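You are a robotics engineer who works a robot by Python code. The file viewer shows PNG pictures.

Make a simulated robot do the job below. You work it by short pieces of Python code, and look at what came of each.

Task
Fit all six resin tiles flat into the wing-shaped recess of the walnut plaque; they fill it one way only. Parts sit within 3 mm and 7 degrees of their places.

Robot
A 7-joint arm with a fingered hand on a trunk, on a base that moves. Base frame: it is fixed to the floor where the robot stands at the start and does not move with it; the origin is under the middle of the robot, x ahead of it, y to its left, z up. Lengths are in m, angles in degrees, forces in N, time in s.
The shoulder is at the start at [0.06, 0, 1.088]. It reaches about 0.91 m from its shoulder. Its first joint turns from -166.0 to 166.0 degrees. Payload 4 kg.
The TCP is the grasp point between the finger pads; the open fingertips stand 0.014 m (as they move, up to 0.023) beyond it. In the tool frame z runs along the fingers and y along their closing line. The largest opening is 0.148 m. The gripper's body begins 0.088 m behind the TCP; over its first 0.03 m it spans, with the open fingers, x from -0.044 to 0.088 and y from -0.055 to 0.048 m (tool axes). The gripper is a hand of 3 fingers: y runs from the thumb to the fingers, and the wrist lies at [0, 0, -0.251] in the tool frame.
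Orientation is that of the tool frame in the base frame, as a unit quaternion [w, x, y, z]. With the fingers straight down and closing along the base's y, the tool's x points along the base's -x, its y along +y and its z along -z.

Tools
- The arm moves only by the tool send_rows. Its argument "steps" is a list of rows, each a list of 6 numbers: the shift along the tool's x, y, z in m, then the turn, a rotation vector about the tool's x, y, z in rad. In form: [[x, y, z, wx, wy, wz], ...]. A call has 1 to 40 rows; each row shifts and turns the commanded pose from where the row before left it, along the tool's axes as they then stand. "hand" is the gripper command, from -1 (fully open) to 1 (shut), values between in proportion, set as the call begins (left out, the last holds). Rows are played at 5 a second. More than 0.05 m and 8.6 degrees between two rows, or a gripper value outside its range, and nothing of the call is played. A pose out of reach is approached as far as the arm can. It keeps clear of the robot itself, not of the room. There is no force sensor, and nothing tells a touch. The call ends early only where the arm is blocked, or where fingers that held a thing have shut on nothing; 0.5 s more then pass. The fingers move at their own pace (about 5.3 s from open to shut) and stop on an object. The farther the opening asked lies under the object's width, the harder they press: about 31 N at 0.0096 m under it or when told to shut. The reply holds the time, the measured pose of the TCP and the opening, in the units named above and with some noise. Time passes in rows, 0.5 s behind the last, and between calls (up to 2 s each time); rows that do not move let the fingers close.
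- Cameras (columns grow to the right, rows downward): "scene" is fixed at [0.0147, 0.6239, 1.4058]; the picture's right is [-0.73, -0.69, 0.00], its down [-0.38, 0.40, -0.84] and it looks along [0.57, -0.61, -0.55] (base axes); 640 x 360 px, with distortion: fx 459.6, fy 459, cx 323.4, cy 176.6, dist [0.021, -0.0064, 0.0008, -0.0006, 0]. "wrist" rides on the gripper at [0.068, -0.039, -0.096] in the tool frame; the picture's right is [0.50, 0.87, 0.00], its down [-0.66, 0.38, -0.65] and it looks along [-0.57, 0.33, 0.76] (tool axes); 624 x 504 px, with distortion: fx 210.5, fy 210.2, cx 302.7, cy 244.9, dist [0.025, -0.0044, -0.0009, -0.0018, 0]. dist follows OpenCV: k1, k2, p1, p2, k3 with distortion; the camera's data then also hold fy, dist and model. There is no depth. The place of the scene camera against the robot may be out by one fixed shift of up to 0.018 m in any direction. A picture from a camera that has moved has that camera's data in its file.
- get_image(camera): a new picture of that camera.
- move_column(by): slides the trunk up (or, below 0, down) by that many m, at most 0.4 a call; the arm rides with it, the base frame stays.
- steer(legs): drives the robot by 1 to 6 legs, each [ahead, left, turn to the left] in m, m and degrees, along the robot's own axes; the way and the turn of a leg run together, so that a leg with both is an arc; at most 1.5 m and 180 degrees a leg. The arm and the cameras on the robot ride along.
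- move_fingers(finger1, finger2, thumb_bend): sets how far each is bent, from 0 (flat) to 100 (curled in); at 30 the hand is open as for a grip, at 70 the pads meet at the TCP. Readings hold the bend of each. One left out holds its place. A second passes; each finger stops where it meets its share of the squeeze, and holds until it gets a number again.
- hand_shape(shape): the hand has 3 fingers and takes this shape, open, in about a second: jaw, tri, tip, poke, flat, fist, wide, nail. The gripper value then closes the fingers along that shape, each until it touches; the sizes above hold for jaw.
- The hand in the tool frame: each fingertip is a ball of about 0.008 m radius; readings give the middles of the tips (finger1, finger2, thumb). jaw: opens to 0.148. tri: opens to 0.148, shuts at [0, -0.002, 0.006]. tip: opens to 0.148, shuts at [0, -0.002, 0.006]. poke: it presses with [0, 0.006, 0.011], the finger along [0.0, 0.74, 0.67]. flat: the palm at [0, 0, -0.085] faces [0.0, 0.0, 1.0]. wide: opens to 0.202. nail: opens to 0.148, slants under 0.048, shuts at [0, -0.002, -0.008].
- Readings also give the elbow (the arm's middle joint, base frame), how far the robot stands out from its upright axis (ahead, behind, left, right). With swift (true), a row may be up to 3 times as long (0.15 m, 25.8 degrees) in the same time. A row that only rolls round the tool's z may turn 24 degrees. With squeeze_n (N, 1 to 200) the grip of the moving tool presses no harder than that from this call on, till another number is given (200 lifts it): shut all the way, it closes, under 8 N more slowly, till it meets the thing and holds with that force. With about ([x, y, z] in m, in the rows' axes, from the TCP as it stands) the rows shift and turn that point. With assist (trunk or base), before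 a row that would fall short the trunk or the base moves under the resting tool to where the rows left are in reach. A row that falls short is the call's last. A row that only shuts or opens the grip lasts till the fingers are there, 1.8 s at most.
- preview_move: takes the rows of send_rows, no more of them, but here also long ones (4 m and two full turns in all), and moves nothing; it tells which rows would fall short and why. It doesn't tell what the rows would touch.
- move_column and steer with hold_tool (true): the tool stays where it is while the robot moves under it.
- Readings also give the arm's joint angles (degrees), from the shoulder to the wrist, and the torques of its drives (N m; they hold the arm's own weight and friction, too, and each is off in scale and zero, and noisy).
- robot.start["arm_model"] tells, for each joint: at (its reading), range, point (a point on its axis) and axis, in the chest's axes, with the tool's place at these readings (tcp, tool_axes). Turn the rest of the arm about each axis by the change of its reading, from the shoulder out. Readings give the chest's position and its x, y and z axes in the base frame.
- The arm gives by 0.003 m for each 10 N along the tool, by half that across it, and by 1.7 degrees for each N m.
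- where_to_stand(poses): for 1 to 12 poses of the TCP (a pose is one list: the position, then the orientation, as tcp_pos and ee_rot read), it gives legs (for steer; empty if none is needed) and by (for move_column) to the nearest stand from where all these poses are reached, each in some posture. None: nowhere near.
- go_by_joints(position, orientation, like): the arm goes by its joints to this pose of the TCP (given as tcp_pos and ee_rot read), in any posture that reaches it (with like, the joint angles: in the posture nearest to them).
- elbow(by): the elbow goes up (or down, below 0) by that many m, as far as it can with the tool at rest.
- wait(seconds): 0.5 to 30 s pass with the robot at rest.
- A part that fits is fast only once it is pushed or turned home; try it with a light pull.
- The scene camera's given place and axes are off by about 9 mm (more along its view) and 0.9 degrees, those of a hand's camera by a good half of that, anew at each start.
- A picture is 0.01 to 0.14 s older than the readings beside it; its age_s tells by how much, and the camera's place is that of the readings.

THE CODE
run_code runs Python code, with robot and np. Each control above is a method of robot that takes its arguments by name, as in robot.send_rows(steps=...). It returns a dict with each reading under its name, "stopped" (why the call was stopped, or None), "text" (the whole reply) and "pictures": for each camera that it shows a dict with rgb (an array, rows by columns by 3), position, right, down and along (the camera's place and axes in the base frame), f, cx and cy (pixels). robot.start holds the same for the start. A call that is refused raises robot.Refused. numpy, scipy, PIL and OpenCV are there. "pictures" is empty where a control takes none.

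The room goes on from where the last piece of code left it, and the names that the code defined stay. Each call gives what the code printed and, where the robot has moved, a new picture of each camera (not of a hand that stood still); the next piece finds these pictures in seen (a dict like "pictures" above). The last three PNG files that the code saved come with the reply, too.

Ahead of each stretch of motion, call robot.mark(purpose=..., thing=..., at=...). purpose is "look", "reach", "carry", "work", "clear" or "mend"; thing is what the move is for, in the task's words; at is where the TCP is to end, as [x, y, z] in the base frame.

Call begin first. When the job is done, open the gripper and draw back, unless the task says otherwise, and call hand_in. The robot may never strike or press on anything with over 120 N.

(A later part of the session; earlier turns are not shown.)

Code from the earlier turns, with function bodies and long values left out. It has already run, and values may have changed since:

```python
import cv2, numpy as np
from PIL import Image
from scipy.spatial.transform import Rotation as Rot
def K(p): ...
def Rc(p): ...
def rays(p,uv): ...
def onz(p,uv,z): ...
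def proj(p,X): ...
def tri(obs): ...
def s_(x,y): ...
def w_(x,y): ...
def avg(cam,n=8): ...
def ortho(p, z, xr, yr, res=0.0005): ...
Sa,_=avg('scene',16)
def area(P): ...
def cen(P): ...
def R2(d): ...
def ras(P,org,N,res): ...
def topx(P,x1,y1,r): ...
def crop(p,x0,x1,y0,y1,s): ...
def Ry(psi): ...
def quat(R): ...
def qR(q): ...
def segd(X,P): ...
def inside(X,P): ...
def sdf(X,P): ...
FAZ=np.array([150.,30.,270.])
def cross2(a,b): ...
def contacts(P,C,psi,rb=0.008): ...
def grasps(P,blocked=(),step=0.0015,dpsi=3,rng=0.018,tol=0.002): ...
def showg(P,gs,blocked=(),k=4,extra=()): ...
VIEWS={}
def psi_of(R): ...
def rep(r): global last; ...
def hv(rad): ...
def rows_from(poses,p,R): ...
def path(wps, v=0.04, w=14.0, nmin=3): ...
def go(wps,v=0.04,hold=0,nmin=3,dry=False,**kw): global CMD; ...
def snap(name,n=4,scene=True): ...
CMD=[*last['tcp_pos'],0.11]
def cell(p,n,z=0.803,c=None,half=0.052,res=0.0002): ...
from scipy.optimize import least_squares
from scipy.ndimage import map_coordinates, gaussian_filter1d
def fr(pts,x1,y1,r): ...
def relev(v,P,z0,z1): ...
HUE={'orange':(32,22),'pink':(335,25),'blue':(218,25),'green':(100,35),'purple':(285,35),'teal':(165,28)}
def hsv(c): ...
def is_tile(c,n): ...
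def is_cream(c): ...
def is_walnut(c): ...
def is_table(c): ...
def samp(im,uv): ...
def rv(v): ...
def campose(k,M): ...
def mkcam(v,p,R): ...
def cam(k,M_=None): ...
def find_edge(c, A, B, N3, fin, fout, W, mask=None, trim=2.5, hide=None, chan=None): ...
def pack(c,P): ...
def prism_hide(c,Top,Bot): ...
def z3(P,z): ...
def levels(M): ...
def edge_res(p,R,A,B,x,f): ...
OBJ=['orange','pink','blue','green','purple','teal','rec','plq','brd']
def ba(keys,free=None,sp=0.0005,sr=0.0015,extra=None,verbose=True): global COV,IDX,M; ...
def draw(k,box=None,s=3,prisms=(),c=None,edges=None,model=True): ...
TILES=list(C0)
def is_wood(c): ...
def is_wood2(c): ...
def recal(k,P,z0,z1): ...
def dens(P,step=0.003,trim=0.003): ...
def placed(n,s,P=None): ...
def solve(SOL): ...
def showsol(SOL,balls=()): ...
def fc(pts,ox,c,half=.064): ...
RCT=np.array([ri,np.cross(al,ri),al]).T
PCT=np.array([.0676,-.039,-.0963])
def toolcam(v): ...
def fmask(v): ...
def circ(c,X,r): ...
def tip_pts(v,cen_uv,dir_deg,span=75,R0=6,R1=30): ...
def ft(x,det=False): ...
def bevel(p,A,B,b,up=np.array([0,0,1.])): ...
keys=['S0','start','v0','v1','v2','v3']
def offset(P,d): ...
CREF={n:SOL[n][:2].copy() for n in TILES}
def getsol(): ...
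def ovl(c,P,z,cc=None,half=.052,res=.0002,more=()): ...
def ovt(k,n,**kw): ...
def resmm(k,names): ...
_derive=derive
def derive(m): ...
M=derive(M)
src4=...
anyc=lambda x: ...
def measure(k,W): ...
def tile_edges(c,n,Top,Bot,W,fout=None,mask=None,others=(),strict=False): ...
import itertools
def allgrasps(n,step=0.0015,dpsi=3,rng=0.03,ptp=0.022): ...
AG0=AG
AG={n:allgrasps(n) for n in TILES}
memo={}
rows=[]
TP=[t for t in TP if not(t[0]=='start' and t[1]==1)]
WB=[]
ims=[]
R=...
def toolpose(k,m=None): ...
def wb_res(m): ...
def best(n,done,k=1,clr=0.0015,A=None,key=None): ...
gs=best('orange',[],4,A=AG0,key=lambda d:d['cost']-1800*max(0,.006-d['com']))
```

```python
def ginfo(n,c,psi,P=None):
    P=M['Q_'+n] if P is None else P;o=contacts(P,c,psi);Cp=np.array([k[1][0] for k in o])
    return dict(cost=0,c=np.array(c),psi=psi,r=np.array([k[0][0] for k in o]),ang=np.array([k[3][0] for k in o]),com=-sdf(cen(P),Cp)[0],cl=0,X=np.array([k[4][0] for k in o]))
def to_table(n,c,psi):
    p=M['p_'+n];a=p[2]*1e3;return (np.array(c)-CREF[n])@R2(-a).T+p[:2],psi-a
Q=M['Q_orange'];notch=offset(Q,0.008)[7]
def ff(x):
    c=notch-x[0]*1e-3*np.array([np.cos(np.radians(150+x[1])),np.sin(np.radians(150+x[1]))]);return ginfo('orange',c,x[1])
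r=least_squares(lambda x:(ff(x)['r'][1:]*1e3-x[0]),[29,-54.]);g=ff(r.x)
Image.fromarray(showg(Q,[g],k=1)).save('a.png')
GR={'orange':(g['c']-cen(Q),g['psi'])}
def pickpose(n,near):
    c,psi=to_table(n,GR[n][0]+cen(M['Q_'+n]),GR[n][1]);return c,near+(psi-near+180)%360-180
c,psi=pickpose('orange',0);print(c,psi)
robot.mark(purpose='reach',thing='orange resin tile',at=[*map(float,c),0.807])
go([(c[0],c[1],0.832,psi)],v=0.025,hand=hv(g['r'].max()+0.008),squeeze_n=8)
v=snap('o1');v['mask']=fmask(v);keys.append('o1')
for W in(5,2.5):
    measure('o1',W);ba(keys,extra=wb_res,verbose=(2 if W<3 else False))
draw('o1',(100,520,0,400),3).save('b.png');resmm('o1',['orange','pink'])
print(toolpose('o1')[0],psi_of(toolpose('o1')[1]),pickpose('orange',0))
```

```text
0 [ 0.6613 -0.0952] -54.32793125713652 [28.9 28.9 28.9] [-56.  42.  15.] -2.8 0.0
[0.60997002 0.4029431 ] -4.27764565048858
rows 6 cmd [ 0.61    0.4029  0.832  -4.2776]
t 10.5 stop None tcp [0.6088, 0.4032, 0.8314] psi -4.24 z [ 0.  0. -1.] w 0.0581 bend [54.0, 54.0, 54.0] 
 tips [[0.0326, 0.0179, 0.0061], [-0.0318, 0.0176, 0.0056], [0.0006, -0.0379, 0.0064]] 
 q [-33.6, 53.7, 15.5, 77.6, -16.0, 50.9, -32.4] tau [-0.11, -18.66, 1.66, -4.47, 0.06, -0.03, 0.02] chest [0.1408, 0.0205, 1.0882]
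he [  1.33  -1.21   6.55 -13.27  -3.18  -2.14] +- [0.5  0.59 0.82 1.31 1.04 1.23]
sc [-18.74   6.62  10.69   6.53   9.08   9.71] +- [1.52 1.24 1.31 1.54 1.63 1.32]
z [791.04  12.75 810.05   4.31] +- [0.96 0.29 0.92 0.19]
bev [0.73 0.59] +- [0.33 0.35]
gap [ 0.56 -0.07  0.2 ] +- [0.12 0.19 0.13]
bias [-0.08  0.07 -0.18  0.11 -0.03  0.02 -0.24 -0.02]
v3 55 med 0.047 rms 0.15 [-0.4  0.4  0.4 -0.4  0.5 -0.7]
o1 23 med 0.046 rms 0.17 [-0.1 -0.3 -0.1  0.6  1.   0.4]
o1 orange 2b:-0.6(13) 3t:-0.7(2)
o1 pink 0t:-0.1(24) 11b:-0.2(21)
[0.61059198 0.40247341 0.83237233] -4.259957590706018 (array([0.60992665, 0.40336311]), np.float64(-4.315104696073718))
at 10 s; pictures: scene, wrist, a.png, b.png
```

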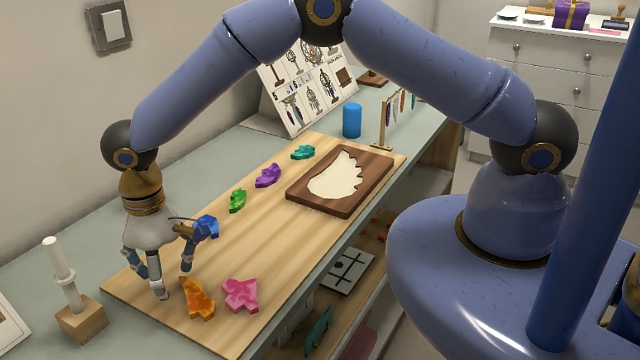

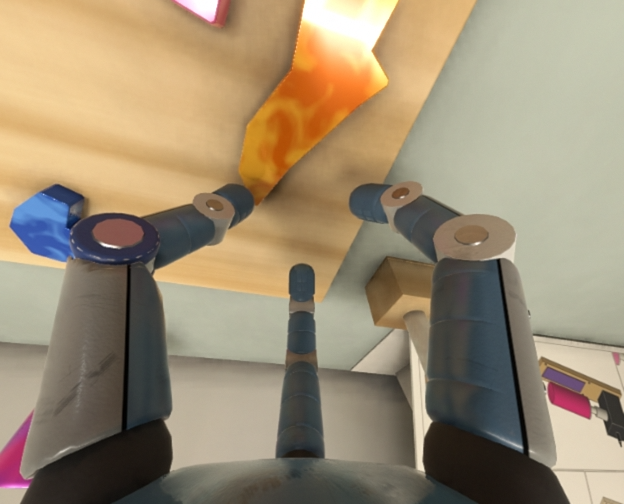

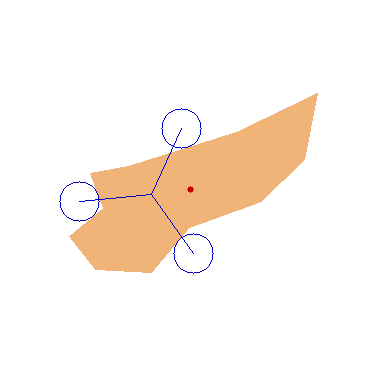

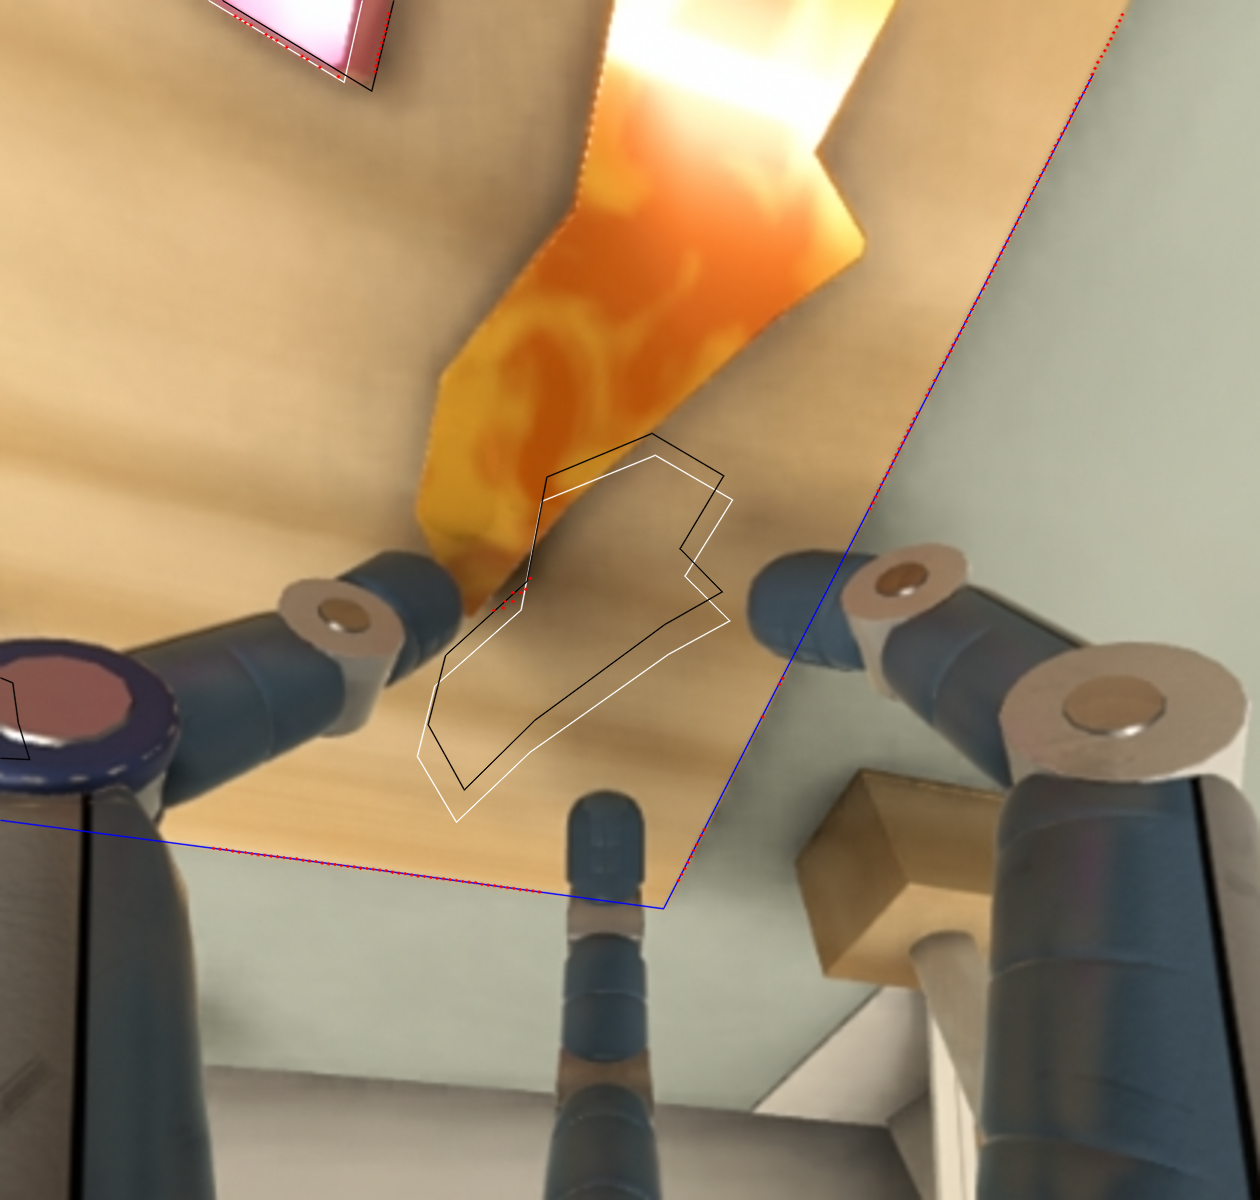

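```python
s1,_=avg('scene',4);w1,_=avg('wrist',4)
print('since the snap',np.abs(w1['rgb']-VIEWS['o1']['rgb']).max(),np.abs(w1['rgb']-VIEWS['o1']['rgb']).mean())
d=np.abs(s1['rgb']*Sa['rgb'][230:270,260:300].mean()/s1['rgb'][230:270,260:300].mean()-Sa['rgb']).max(-1)
Image.fromarray(np.clip(d*4,0,255).astype(np.uint8)).resize((1280,720)).save('a.png')
# further resting places of a tile: objects named tile+digit
base=lambda n:n.rstrip('0123456789')
EXTRA=[]
def derive(m):
    m=_derive(m);m['rim']=offset(m['V'][:22],m['gap'][1]+m['gap'][2])
    for n in EXTRA: b=base(n);p=m['p_'+n];m[n]=(m['Q_'+b]-CREF[b])@R2(-p[2]*1e3).T+p[:2]
    return m
src5=src4[src4.index('def ba('):].replace("['p_'+n for n in TILES]","['p_'+n for n in TILES+EXTRA]");exec(src5)
def rigid2(A,B):
    a=A-A.mean(0);b=B-B.mean(0);t=np.degrees(np.arctan2(cross2(a,b).sum(),(a*b).sum()));return t,B.mean(0)-R2(t)@A.mean(0)
def newplace(n,k,idx,uv):
    global M
    b=base(n);X=onz(cam(k),uv,levels(M)[1])[:,:2];t,o=rigid2(M['Q_'+b][idx]-CREF[b],X)
    if n not in EXTRA: EXTRA.append(n);OBJ.append(n)
    HUE[n]=HUE[b];M['p_'+n]=np.r_[o,(-t%360)*1e-3];M=derive(M);NOW[b]=n
NOW={n:n for n in TILES}
newplace('orange2','o1',[1,2,3,7,8],np.array([(417,515),(441,378),(577,208),(816,153),(870,248)])/3+[99.5,-.5])
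VIEWS['o1']['tiles']=list(NOW.values())
for W in(4,2.5):
    measure('o1',W);ba(keys,extra=wb_res,verbose=(2 if W<3 else False))
draw('o1',(0,520,0,330),3).save('b.png');resmm('o1',['orange2','pink','blue']);print(M['p_orange'],M['p_orange2'])
```

```text
since the snap 8.75 3.8060274
he [  1.47  -0.99   6.46 -13.12  -3.45  -2.16] +- [0.5  0.59 0.81 1.3  1.04 1.22]
sc [-18.6    6.99  11.04   7.03   8.88   9.92] +- [1.53 1.23 1.31 1.53 1.64 1.32]
z [791.32  12.69 810.25   4.26] +- [0.96 0.29 0.92 0.19]
bev [0.46 0.64] +- [0.33 0.35]
gap [ 0.56 -0.05  0.23] +- [0.1  0.18 0.13]
bias [-0.08  0.05 -0.19  0.07 -0.04  0.   -0.24 -0.04]
v3 55 med 0.055 rms 0.19 [-0.4  0.3  0.3 -0.4  0.5 -0.5]
o1 40 med 0.044 rms 0.1 [-0.  -0.2  0.   0.6  1.1  0.3]
o1 orange2 0t:-0.2(11) 1t:-0.1(44) 2t:-0.0(56) 3t:-0.1(47) 6t:-0.1(18) 7t:-0.2(26) 8t:-0.3(35) 9t:-0.2(83) 10t:-0.1(41)
o1 pink 0t:-0.1(24) 11b:-0.1(21)
o1 blue 1t:-0.5(18) 2t:-0.3(15) 3t:-0.1(26) 4b:-0.4(13)
[0.62616971 0.39463575 0.30978737] [0.56306013 0.37914852 0.31124906]
at 10 s; pictures: a.png, b.png
```

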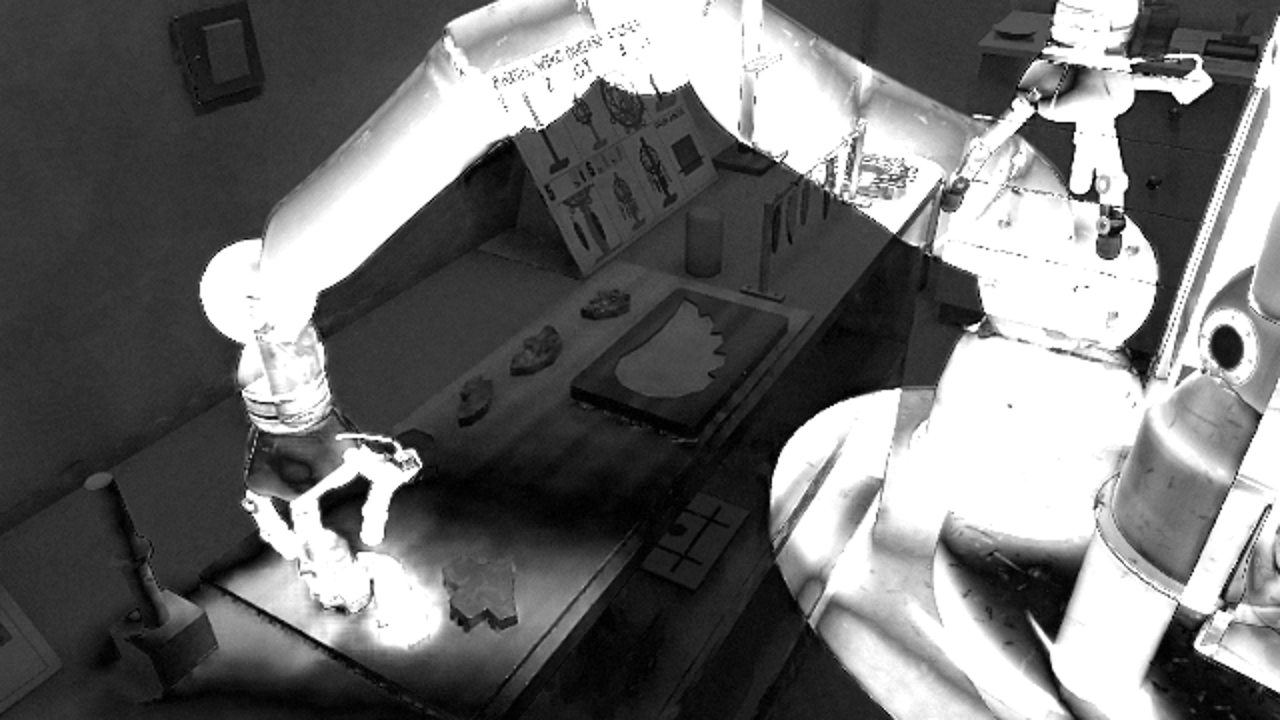

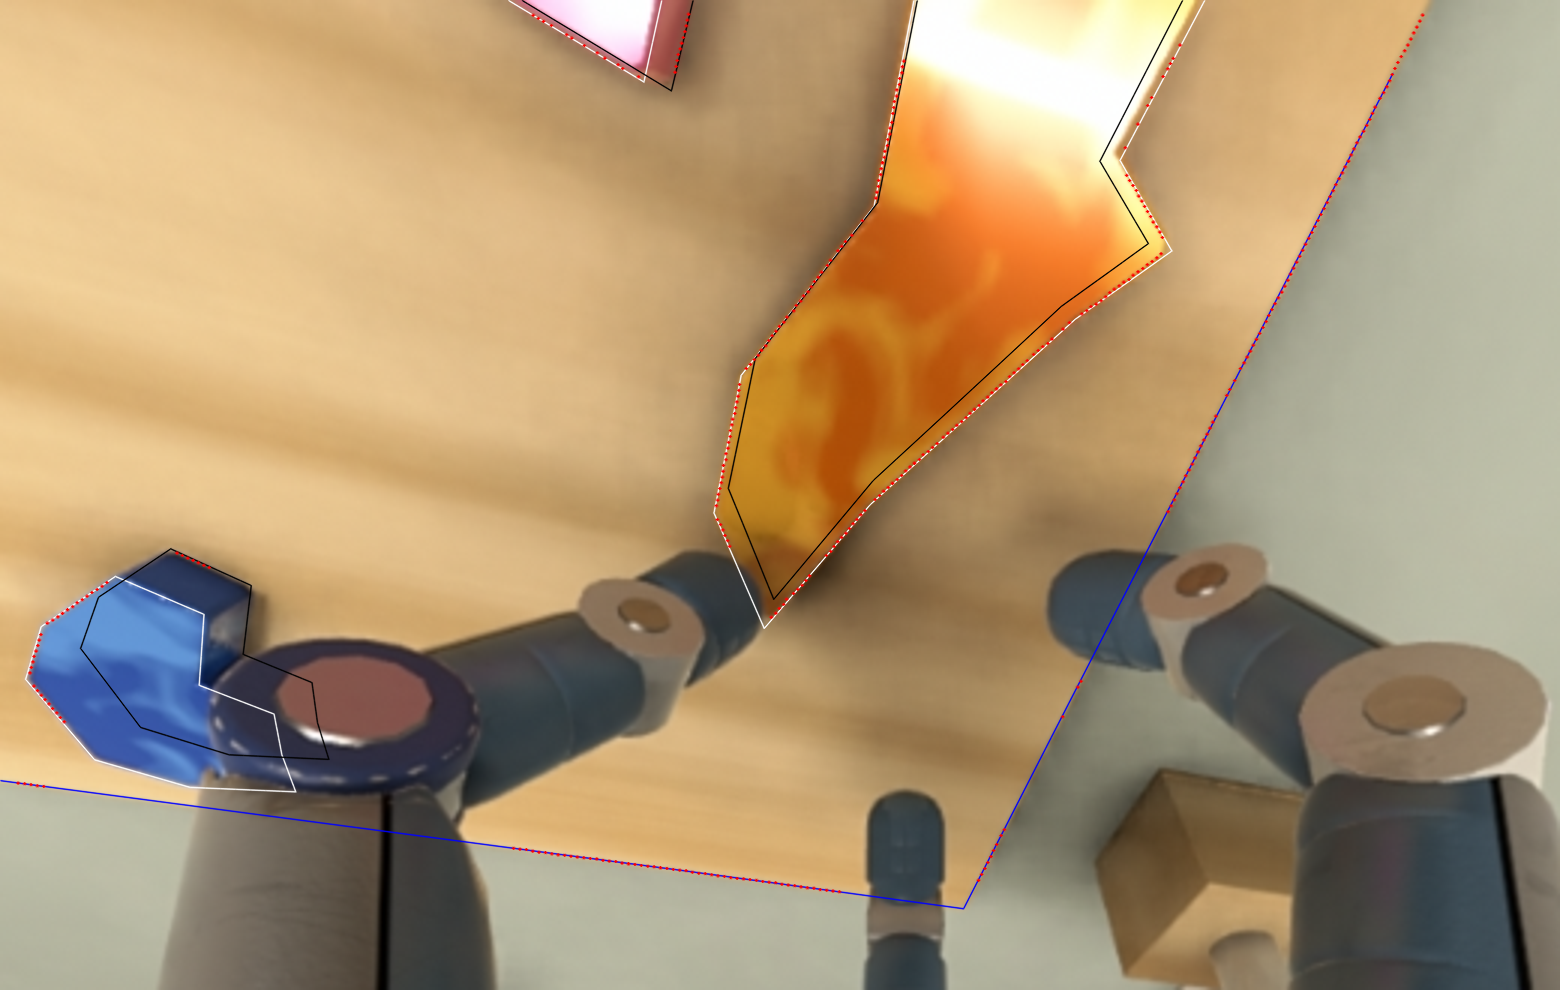

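```python
def to_table(n,c,psi):
    p=M['p_'+NOW[n]];a=p[2]*1e3;return (np.array(c)-CREF[n])@R2(-a).T+p[:2],psi-a
def balls(c,psi,r): a=np.radians(FAZ+psi);return np.array(c)[:2]+np.reshape(r,(-1,1))*np.c_[np.cos(a),np.sin(a)]
c,psi=pickpose('orange',0);print(c,psi)
X=balls(c,psi,0.037);cp=(sdf(X,M['pink'])-.008)*1e3;print(cp,(sdf(X,M['orange2'])-.008)*1e3)
def addview(name,W=(4,2.5),box=(100,520,0,400),fn='b.png'):
    v=snap(name);v['mask']=fmask(v);v['tiles']=list(NOW.values());keys.append(name)
    for w in W:
        measure(name,w)
        if w!=W[-1]: ba([name],free=['d_'+name],verbose=False,sp=.002,sr=.005)
    ba(keys,extra=wb_res,verbose=1)
    draw(name,box,3).save(fn);p,R=toolpose(name);print('tool',p.round(4),round(psi_of(R),2),R[:,2].round(4),'-cmd',((p-CMD[:3])*1e3).round(1))
if cp.min()>2:
    robot.mark(purpose='reach',thing='orange resin tile',at=[*map(float,c),0.807])
    go([(c[0],c[1],0.828,psi)],v=0.025)
    addview('o2');resmm('o2',['orange2','pink']);print(pickpose('orange',0))
```

```text
[0.54716977 0.3880371 ] -5.576994818051446
[48.02023496 64.96772675  5.61438431] [4.14638522 6.04477955 8.1817413 ]
rows 4 cmd [ 0.5472  0.388   0.828  -5.577 ]
t 11.6 stop None tcp [0.5466, 0.3879, 0.8288] psi -5.5 z [ 0.0019 -0.0021 -1.    ] w 0.058 bend [54.0, 54.0, 54.0] 
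 tips [[0.0326, 0.0179, 0.0061], [-0.0318, 0.0176, 0.0056], [0.0006, -0.0379, 0.0064]] 
 q [-36.2, 46.3, 14.8, 93.6, -16.1, 42.3, -25.9] tau [0.31, -16.16, 1.93, -4.26, 0.08, 0.09, -0.07] chest [0.1407, 0.0206, 1.0882]
he [  1.3   -1.04   6.42 -12.72  -3.34  -2.03] +- [0.47 0.55 0.77 1.18 0.98 1.13]
sc [-18.41   7.2   10.25   7.01   8.9    9.7 ] +- [1.4  1.13 1.2  1.41 1.53 1.22]
z [791.12  12.56 810.     4.31] +- [0.9  0.27 0.87 0.18]
bev [0.31 0.72] +- [0.31 0.34]
gap [0.52 0.05 0.24] +- [0.09 0.17 0.13]
bias [-0.05  0.06 -0.2   0.04 -0.03  0.02 -0.23 -0.03]
o2 56 med 0.067 rms 0.13 [ 0.5 -0.4  0.3 -0.6 -0.2  0.1]
tool [0.5478 0.388  0.8292] -5.41 [ 0.0016 -0.0033 -1.    ] -cmd [0.7 0.  1.2]
o2 orange2 0t:-0.4(22) 1t:-0.2(21) 2b:-0.1(27) 3t:0.1(11) 4b:-0.1(35) 5b:-0.1(24) 6t:-0.4(24) 7b:0.1(11) 8t:-0.1(19) 9t:-0.2(52) 10t:-0.3(30)
o2 pink 0t:-0.4(18) 1t:-0.3(43) 2t:-0.3(81) 3t:-0.3(6) 4t:-0.2(67) 7b:-0.1(43) 8b:-0.1(34) 10t:-0.2(24) 11b:-0.1(12)
(array([0.54701858, 0.3882308 ]), np.float64(-5.663857797651815))
at 12 s; pictures: scene, wrist, b.png
```

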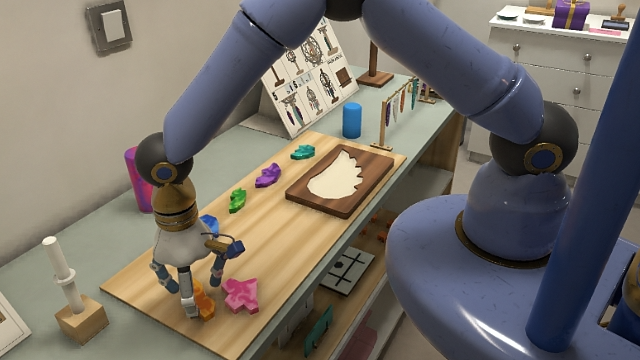

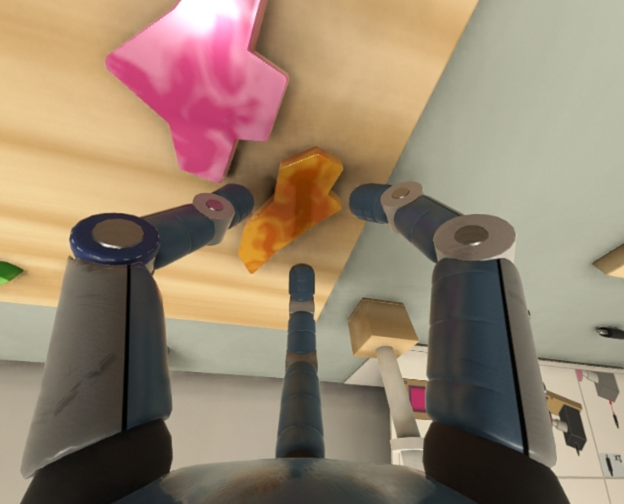

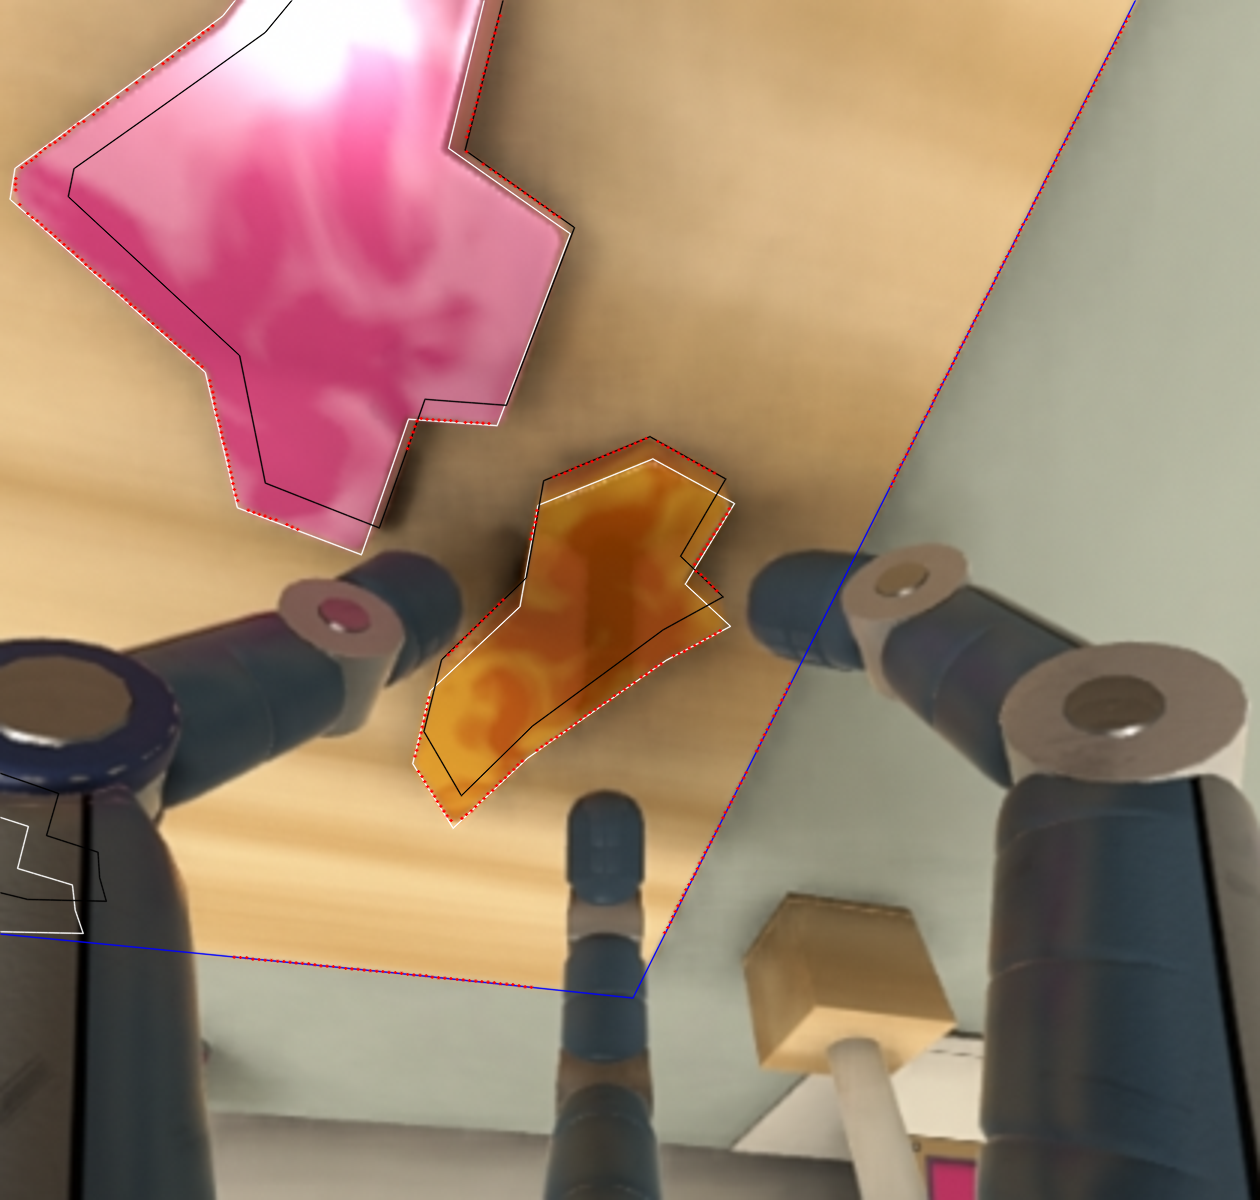

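```python
c,psi=pickpose('orange',0)
go([(c[0]-.0004,c[1],0.8062,psi)],v=0.01)
addview('o3')
print(pickpose('orange',0))
```

```text
rows 4 cmd [ 0.5466  0.3882  0.8062 -5.6639]
t 12.7 stop None tcp [0.5442, 0.3905, 0.8067] psi -5.39 z [-0.0041 -0.0018 -1.    ] w 0.058 bend [54.0, 54.0, 54.0] 
 tips [[0.0326, 0.0179, 0.0061], [-0.0318, 0.0176, 0.0056], [0.0006, -0.0379, 0.0064]] 
 q [-36.8, 48.9, 14.2, 93.4, -16.7, 40.1, -25.2] tau [-0.24, -17.41, 1.46, -3.67, -0.06, -0.02, -0.02] chest [0.1407, 0.0205, 1.0882]
he [  1.32  -1.03   6.39 -12.77  -3.53  -1.94] +- [0.46 0.54 0.76 1.12 0.97 1.09]
sc [-18.63   7.16  10.43   7.09   9.07   9.87] +- [1.38 1.11 1.15 1.39 1.51 1.19]
z [791.25  12.69 810.15   4.28] +- [0.88 0.26 0.85 0.18]
bev [0.3  0.77] +- [0.29 0.34]
gap [0.54 0.08 0.25] +- [0.09 0.17 0.13]
bias [-0.05  0.05 -0.2   0.04 -0.03  0.01 -0.23 -0.03]
o3 47 med 0.064 rms 0.12 [-0.4 -0.1 -0.4 -0.6  0.8  0.5]
tool [0.5463 0.3887 0.8069] -5.44 [-0.0016 -0.0039 -1.    ] -cmd [-0.3  0.4  0.7]
(array([0.54719668, 0.3882625 ]), np.float64(-5.734478180607027))
at 13 s; pictures: scene, wrist, b.png
```

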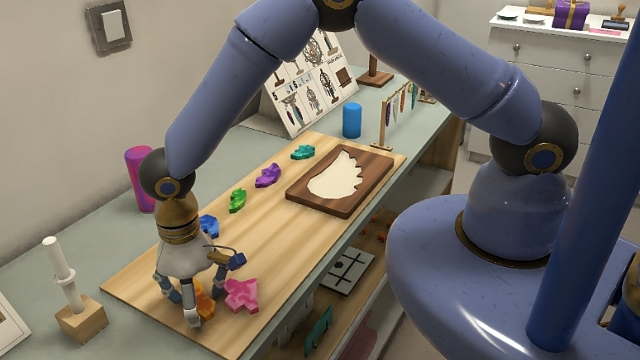

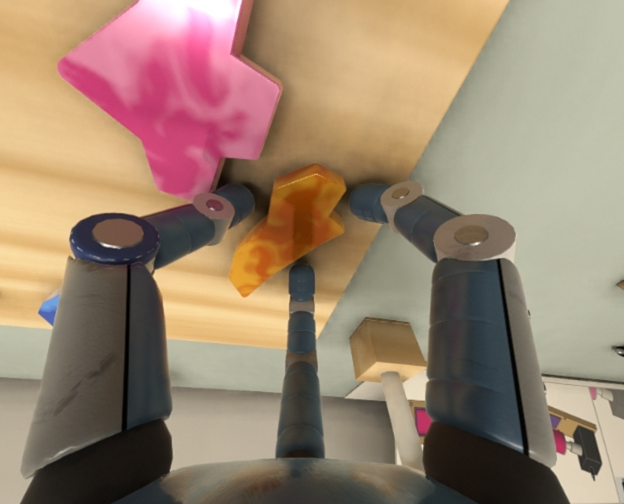

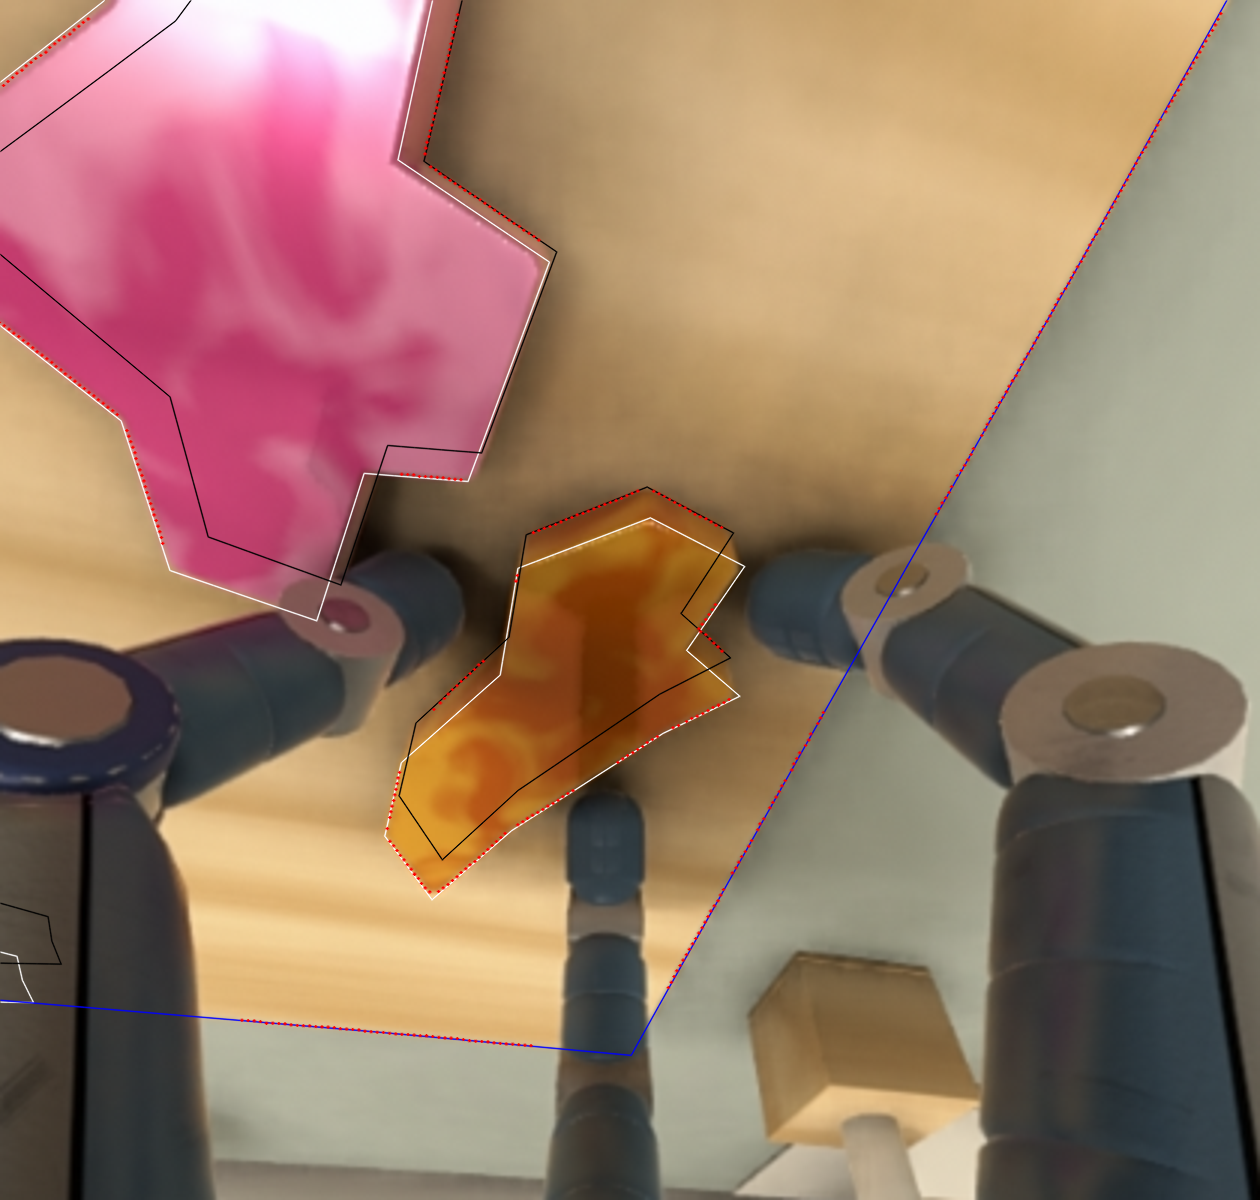

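```python
def R3(d): return Rot.from_euler('z',d,degrees=True).as_matrix()
def local(n): Q=M['Q_'+n]-CREF[n];return z3(Q,M['z'][1]),z3(Q,0)
def tablepose(n): p=M['p_'+NOW[n]];return np.r_[p[:2],M['z'][0]],R3(-p[2]*1e3)
def prism(n,pose): T,B=local(n);return T@pose[1].T+pose[0],B@pose[1].T+pose[0]
def fitpose(n,cams,pose,Ws=(6,3,2),sig=(3e-3,3e-3,1e-3,.02,.02,.1),fout=anyc,others=(),strict=False,quiet=False):
    # cams: list of (cam,mask); pose changes along the tile's own axes
    p0,R0=pose;x=np.zeros(6);mk=lambda x:(p0+R0@x[:3],R0@rv(x[3:]));sig=np.array(sig)
    for W in Ws:
        E=[];O=[]
        for c,mask in cams:
            hs=[prism_hide(c,*o) for o in others];e=tile_edges(c,n,*prism(n,mk(x)),W,fout,mask,hs,strict);E.append(e);o=[(i,lv,xx,w) for _,i,lv,P in e for xx,w in pack(c,P)]
            if o: O.append((c,Rc(c),*[np.array(a) for a in zip(*o)]))
        def raw_(x):
            ps=mk(x);T,B=prism(n,ps);L=np.array([B,T]);out=[]
            for c,Rm,i,lv,xx,w in O:
                A,Bb=bevel(c['position'],L[lv,i],L[lv,(i+1)%len(T)],M['bev'][lv],ps[1][:,2]);out.append((edge_res(c['position'],Rm,A,Bb,xx,c['f'])-M['bias'][0])*w)
            return np.concatenate(out)
        def f(y): r=raw_(y*sig)/.2;s=W*W;return np.r_[np.sign(r)*np.sqrt(s*np.log1p(r*r/s)),y]
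        r=least_squares(f,x/sig);x=r.x*sig
    sd=np.sqrt(np.diag(np.linalg.inv(r.jac.T@r.jac)))*sig;e=raw_(x);sc=np.r_[[1e3]*3,[57.3]*3]
    if not quiet: print(n,'change mm/deg',(x*sc).round(2),'+-',(sd*sc).round(2),'n',len(e),'med',np.median(np.abs(e)).round(2),'max',np.abs(e).max().round(2))
    return mk(x),E
def to_tool(tp,pose): return tp[1].T@(pose[0]-tp[0]),tp[1].T@pose[1]
def to_base(tp,pose): return tp[0]+tp[1]@pose[0],tp[1]@pose[1]
HAND={}
def inhand(n,k,fn='a.png',**kw):
    v=VIEWS[k];c=toolcam(v);HAND[n],E=fitpose(n,[(c,v['mask'])],HAND[n],**kw)
    tips=np.array(v['read']['fingertips']);L=(tips-HAND[n][0])@HAND[n][1]
    print(' tips: off the side',(sdf(L[:,:2],M['Q_'+n]-CREF[n])*1e3).round(1),'height',(L[:,2]*1e3).round(1),'tile up in tool',HAND[n][1][:,2].round(4))
    draw(k,(190,420,110,330),4,[prism(n,HAND[n])]+[(circ(c,t,.008),)*2 for t in tips],c=c,edges=E[0],model=False).save(fn)
HAND['orange']=to_tool(toolpose('o3'),tablepose('orange'))
rep(robot.send_rows(steps=[[0.]*6],hand=1,squeeze_n=8))
v=snap('o4');v['mask']=fmask(v);inhand('orange','o4')
```

```text
t 14.3 stop None tcp [0.5444, 0.3904, 0.8068] psi -5.39 z [-0.0022 -0.0039 -1.    ] w 0.038 bend [61.0, 61.0, 59.0] 
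 tips [[0.0206, 0.0126, 0.0049], [-0.0214, 0.0127, 0.0057], [0.0005, -0.0261, 0.0062]] 
 q [-36.8, 48.8, 14.1, 93.4, -16.8, 40.0, -25.2] tau [-0.68, -17.29, 1.63, -3.69, 0.0, 0.05, 0.01] chest [0.1408, 0.0205, 1.0882]
orange change mm/deg [-0.8  -0.74  0.86  1.1  -0.29 -2.92] +- [0.2  0.08 0.24 0.24 0.72 0.09] n 17 med 0.06 max 0.14
 tips: off the side [5.4 6.2 4.8] height [9.1 8.8 8.8] tile up in tool [-0.0109 -0.0198 -0.9997]
at 14 s; pictures: scene, wrist, a.png
```

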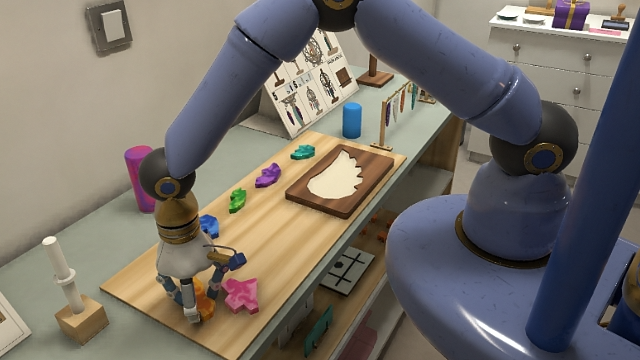

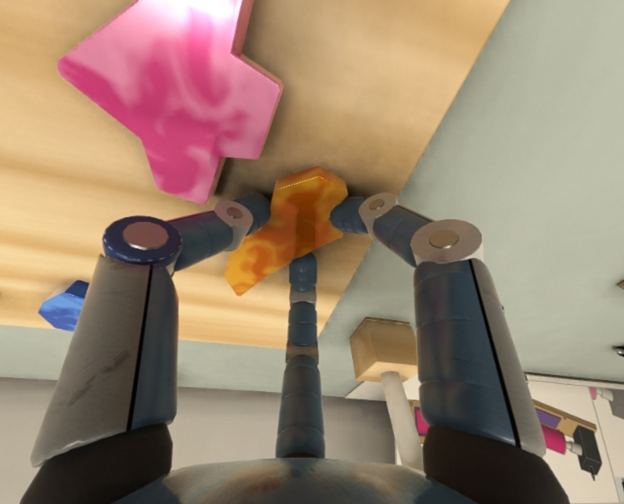

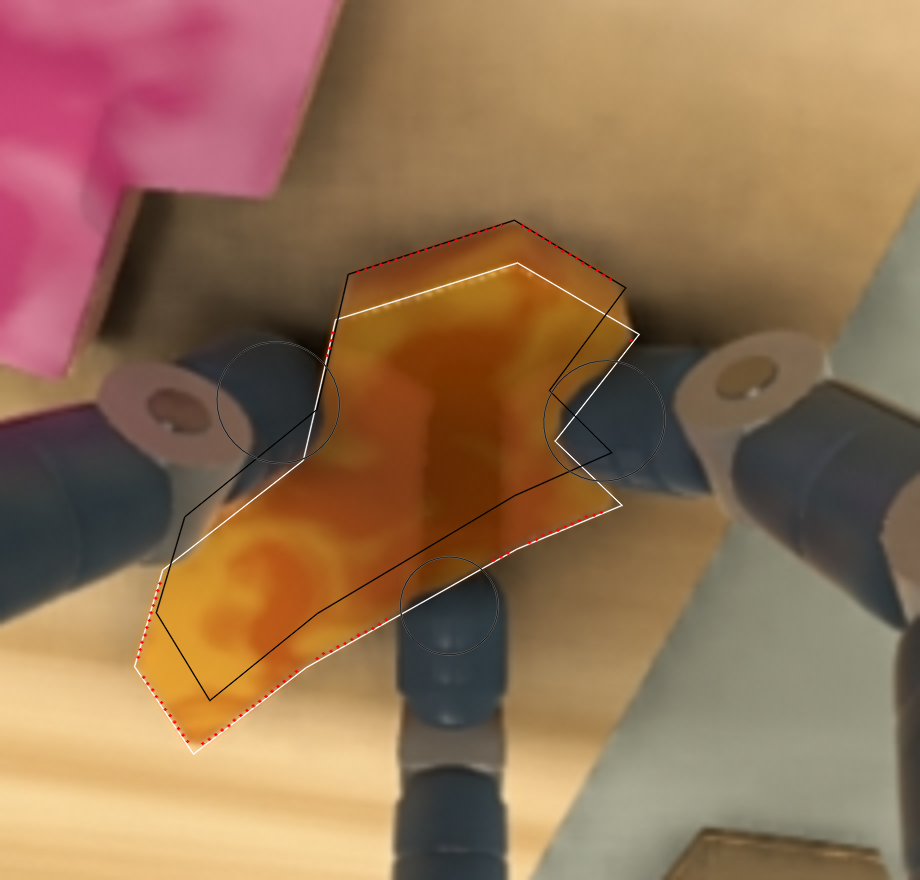

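```python
def Rof(q): return rv([np.radians(q[4]),np.radians(q[5]),0])@Ry(q[3])
def qof(p,R,near):
    z=-R[:,2];ax=np.cross([0,0,1.],z);t=ax/max(np.linalg.norm(ax),1e-12)*np.arctan2(np.linalg.norm(ax),z[2]);psi=psi_of(rv(-t)@R)
    return np.r_[p,near+(psi-near+180)%360-180,np.degrees(t[:2])]
CMD=list(CMD)+[0.,0.]
def go(wps,v=0.04,hold=0,nmin=3,dry=False,**kw):
    global CMD
    Q=path([CMD]+[list(x)+[0.]*(6-len(x)) for x in wps],v,8.,nmin)
    rows=rows_from([(q[:3],Rof(q)) for q in Q],np.array(CMD[:3]),Rof(CMD))+[[0.]*6]*hold
    if dry:
        print(len(rows),robot.preview_move(steps=rows)['text']);return Q
    r=robot.send_rows(steps=rows,**kw);CMD=list(Q[-1]);print('rows',len(rows),'cmd',np.round(CMD,4).tolist());return rep(r)
def toolfor(n,zb,near,off=(0,0),ang=0):
    R=R3(ang)@HAND[n][1].T;return qof(np.r_[CREF[n]+off,zb]-R@HAND[n][0],R,near)
Z=levels(M);q=toolfor('orange',Z[2]+0.012,-55);q[4:]=0;print(q)
wps=[(CMD[0],CMD[1]-.004,0.842,CMD[3]),(0.58,0.28,0.868,-16),(q[0]-.008,q[1]+.05,0.862,q[3]+4),q]
np.set_printoptions(suppress=True,linewidth=160)
print(go(wps,dry=True).round(3))
robot.mark(purpose='carry',thing='orange resin tile',at=[float(q[0]),float(q[1]),0.824])
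go(wps)
del NOW['orange']
v=snap('o5');v['mask']=fmask(v);inhand('orange','o5')
```

```text
[  0.66052481  -0.09353378   0.83661833 -51.11554019   0.
   0.        ]
18 every row is in reach
fingertips at the last pose, as now bent (base frame): [[0.657, -0.068, 0.832], [0.684, -0.101, 0.832], [0.639, -0.11, 0.831]]
[[  0.547   0.388   0.813  -5.664   0.      0.   ]
 [  0.547   0.386   0.833  -5.664   0.      0.   ]
 [  0.548   0.377   0.849  -6.131   0.      0.   ]
 [  0.559   0.346   0.86   -9.21    0.      0.   ]
 [  0.573   0.305   0.867 -13.5     0.      0.   ]
 [  0.583   0.268   0.868 -17.168   0.      0.   ]
 [  0.592   0.234   0.868 -20.587   0.      0.   ]
 [  0.601   0.198   0.868 -24.088   0.      0.   ]
 [  0.61    0.163   0.867 -27.63    0.      0.   ]
 [  0.618   0.127   0.867 -31.169   0.      0.   ]
 [  0.626   0.091   0.866 -34.664   0.      0.   ]
 [  0.633   0.056   0.866 -38.071   0.      0.   ]
 [  0.64    0.021   0.865 -41.349   0.      0.   ]
 [  0.647  -0.013   0.863 -44.455   0.      0.   ]
 [  0.653  -0.046   0.862 -47.345   0.      0.   ]
 [  0.657  -0.073   0.85  -49.501   0.      0.   ]
 [  0.66   -0.088   0.84  -50.715   0.      0.   ]
 [  0.661  -0.094   0.837 -51.116   0.      0.   ]]
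rows 18 cmd [0.6605, -0.0935, 0.8366, -51.1155, 0.0, 0.0]
t 18.2 stop None tcp [0.6594, -0.0949, 0.8375] psi -51.08 z [-0.0018  0.0009 -1.    ] w 0.0388 bend [61.0, 61.0, 59.0] 
 tips [[0.0214, 0.0126, 0.0053], [-0.0214, 0.0127, 0.0057], [0.0005, -0.0261, 0.0062]] 
 q [17.5, 40.6, 4.5, 101.6, -4.8, 38.1, -49.1] tau [-0.73, -16.35, 0.47, -3.73, -0.06, 0.0, 0.02] chest [0.1409, 0.0202, 1.0882]
orange change mm/deg [-0.39  0.29  0.24  0.42  0.07  0.47] +- [0.24 0.08 0.29 0.3  0.87 0.09] n 16 med 0.08 max 0.16
 tips: off the side [5.7 6.5 4.6] height [8.1 8.5 8.5] tile up in tool [-0.0174 -0.0235 -0.9996]
at 18 s; pictures: scene, wrist, a.png
```

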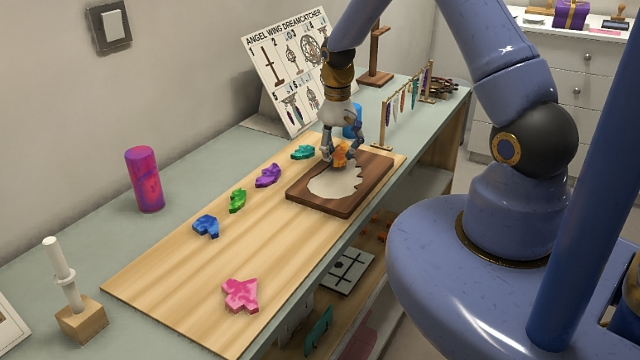

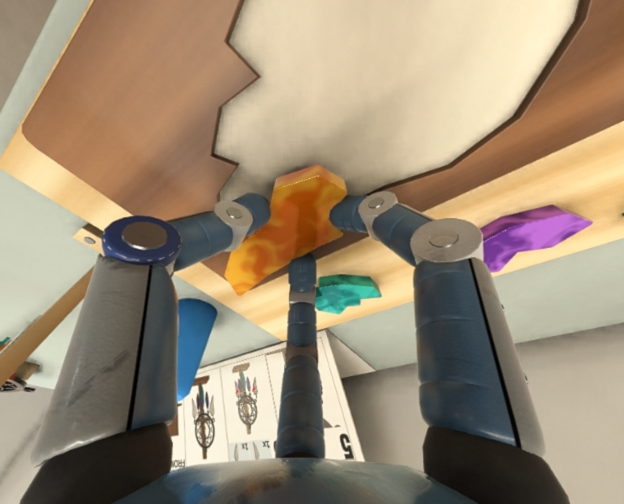

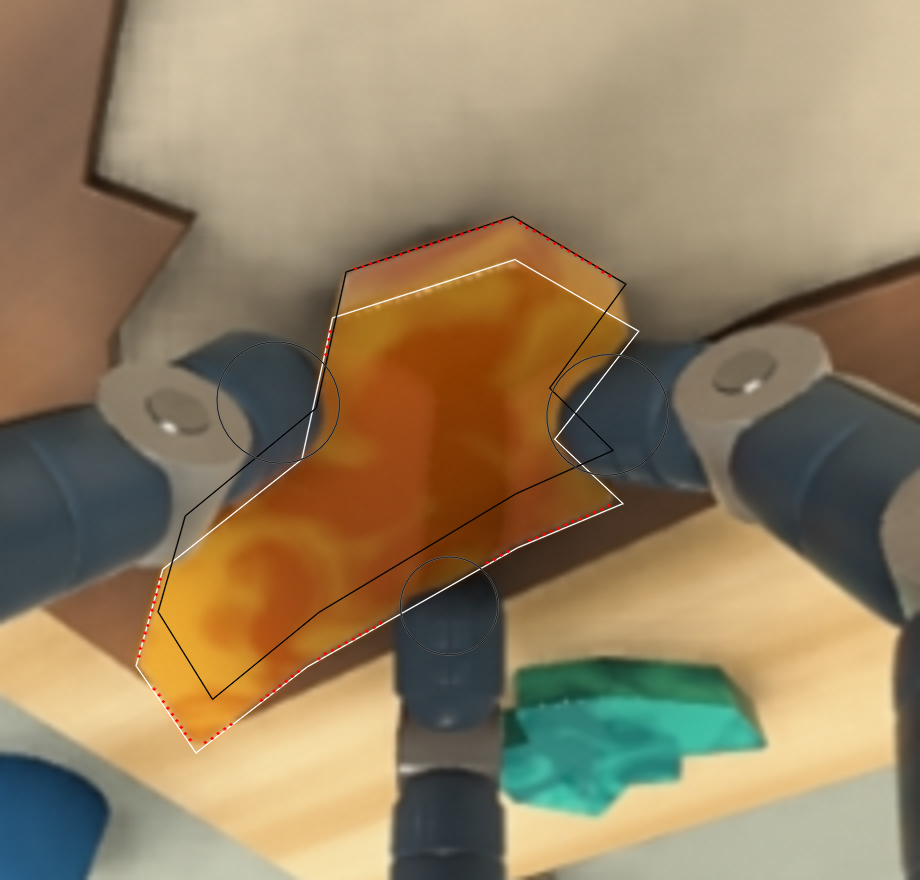

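```python
PLACED={}
def pmask(c,T,B,grow=5):
    m=np.zeros(c['rgb'].shape[:2],np.uint8);Rm=Rc(c)
    X=np.vstack([np.linspace(T[i],T[(i+1)%len(T)],6)[:-1] for i in range(len(T))])
    for s in np.linspace(0,1,12):
        Y=X+s*(B[0]-T[0]);q=(Y-c['position'])@Rm;q[:,2]=np.maximum(q[:,2],np.hypot(q[:,0],q[:,1])/2.6)
        cv2.fillPoly(m,[proj(c,q@Rm.T+c['position']).round().astype(np.int32)],1)
    return cv2.dilate(m,np.ones((2*grow+1,)*2,np.uint8))>0
def locate(k,held=None,full=True,fn='b.png',W=(4,2.5)):
    v=VIEWS[k];v['fm']=fmask(v);m=v['fm'].copy()
    if held: m|=pmask(toolcam(v),*prism(held,HAND[held]))
    for n,ps in PLACED.items(): m|=pmask(cam(k),*prism(n,ps),7)
    v['mask']=m;v['tiles']=list(NOW.values())
    for w in W:
        measure(k,w);ba([k],free=['d_'+k],verbose=False,sp=.002 if w>3 else .0005,sr=.005 if w>3 else .0015)
    if full:
        if k not in keys: keys.append(k)
        ba(keys,extra=wb_res,verbose=1)
    else: ba([k],free=['d_'+k],verbose=1)
    tp=toolpose(k);q=qof(*tp,v['cmd'][3]);print('tool',q.round(4),'-cmd',((q-v['cmd'])*[1e3,1e3,1e3,1,1,1]).round(2))
    pr=[prism(n,ps) for n,ps in PLACED.items()]+([prism(held,to_base(tp,HAND[held]))] if held else [])
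    draw(k,(0,624,0,340),2,pr).save(fn);return q
def status(n,ps):
    Z=levels(M);T,B=prism(n,ps);D=dens(B[:,:2],.002,.0008);R=ps[1]
    s=f"{n}: off {((ps[0][:2]-CREF[n])*1e3).round(2)} turn {np.degrees(np.arctan2(R[1,0],R[0,0])):.2f} up {R[:,2].round(3)} bottom over floor {(B[:,2].min()-Z[3])*1e3:.1f}..{(B[:,2].max()-Z[3])*1e3:.1f} wall {-sdf(D,M['rim']).max()*1e3:.2f}"
    for m,p2 in PLACED.items():
        if m!=n:
            d=sdf(D,prism(m,p2)[0][:,:2]).min()*1e3
            if d<6: s+=f' {m} {d:.2f}'
    print(s)
q=locate('o5','orange');status('orange',to_base(toolpose('o5'),HAND['orange']));resmm('o5',['rec','rim','plq','teal','purple'])
```

```text
he [  1.65  -1.22   6.44 -12.43  -3.7   -2.07] +- [0.43 0.52 0.74 1.01 0.91 1.  ]
sc [-18.27   7.12   9.45   6.75   8.96  10.12] +- [1.34 1.1  1.08 1.37 1.47 1.13]
z [790.96  12.76 809.99   4.21] +- [0.85 0.23 0.82 0.12]
bev [0.27 0.82] +- [0.28 0.33]
gap [0.5  0.09 0.43] +- [0.08 0.15 0.09]
bias [-0.06  0.04 -0.21 -0.03 -0.03 -0.05 -0.19 -0.03]
o5 89 med 0.053 rms 0.09 [ 0.1  0.5 -0.  -0.2  0.   0.4]
tool [  0.6613  -0.0943   0.8375 -51.11     0.0024   0.099 ] -cmd [ 0.74 -0.72  0.85  0.01  0.    0.1 ]
orange: off [ 0.45 -0.12] turn 0.47 up [-0.006 -0.028  1.   ] bottom over floor 15.9..18.4 wall 0.18
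o5 rec 5f:0.0(21) 6f:-0.0(41) 7f:0.0(45) 8f:0.0(44) 9f:-0.0(32) 15f:-0.0(15) 16f:0.0(110) 17f:0.1(78) 18f:0.0(52)
o5 rim 5r:-0.2(24) 6r:0.1(45) 9r:0.1(38) 15r:0.0(13) 16r:0.0(115) 17r:-0.1(81) 18r:-0.1(67) 19r:-0.1(3)
o5 plq 0r:-0.2(174) 1r:-0.2(82) 2r:-0.0(129)
o5 teal 0t:-0.4(14) 4b:-0.1(19) 5b:-0.2(25) 6b:0.0(11) 7t:-0.6(19) 8t:-0.3(3) 9t:-0.8(10) 10t:-0.5(7)
o5 purple 3b:-0.2(27) 4b:-0.1(18) 5t:-0.7(46) 6t:-0.7(4)
at 18 s; pictures: b.png
```

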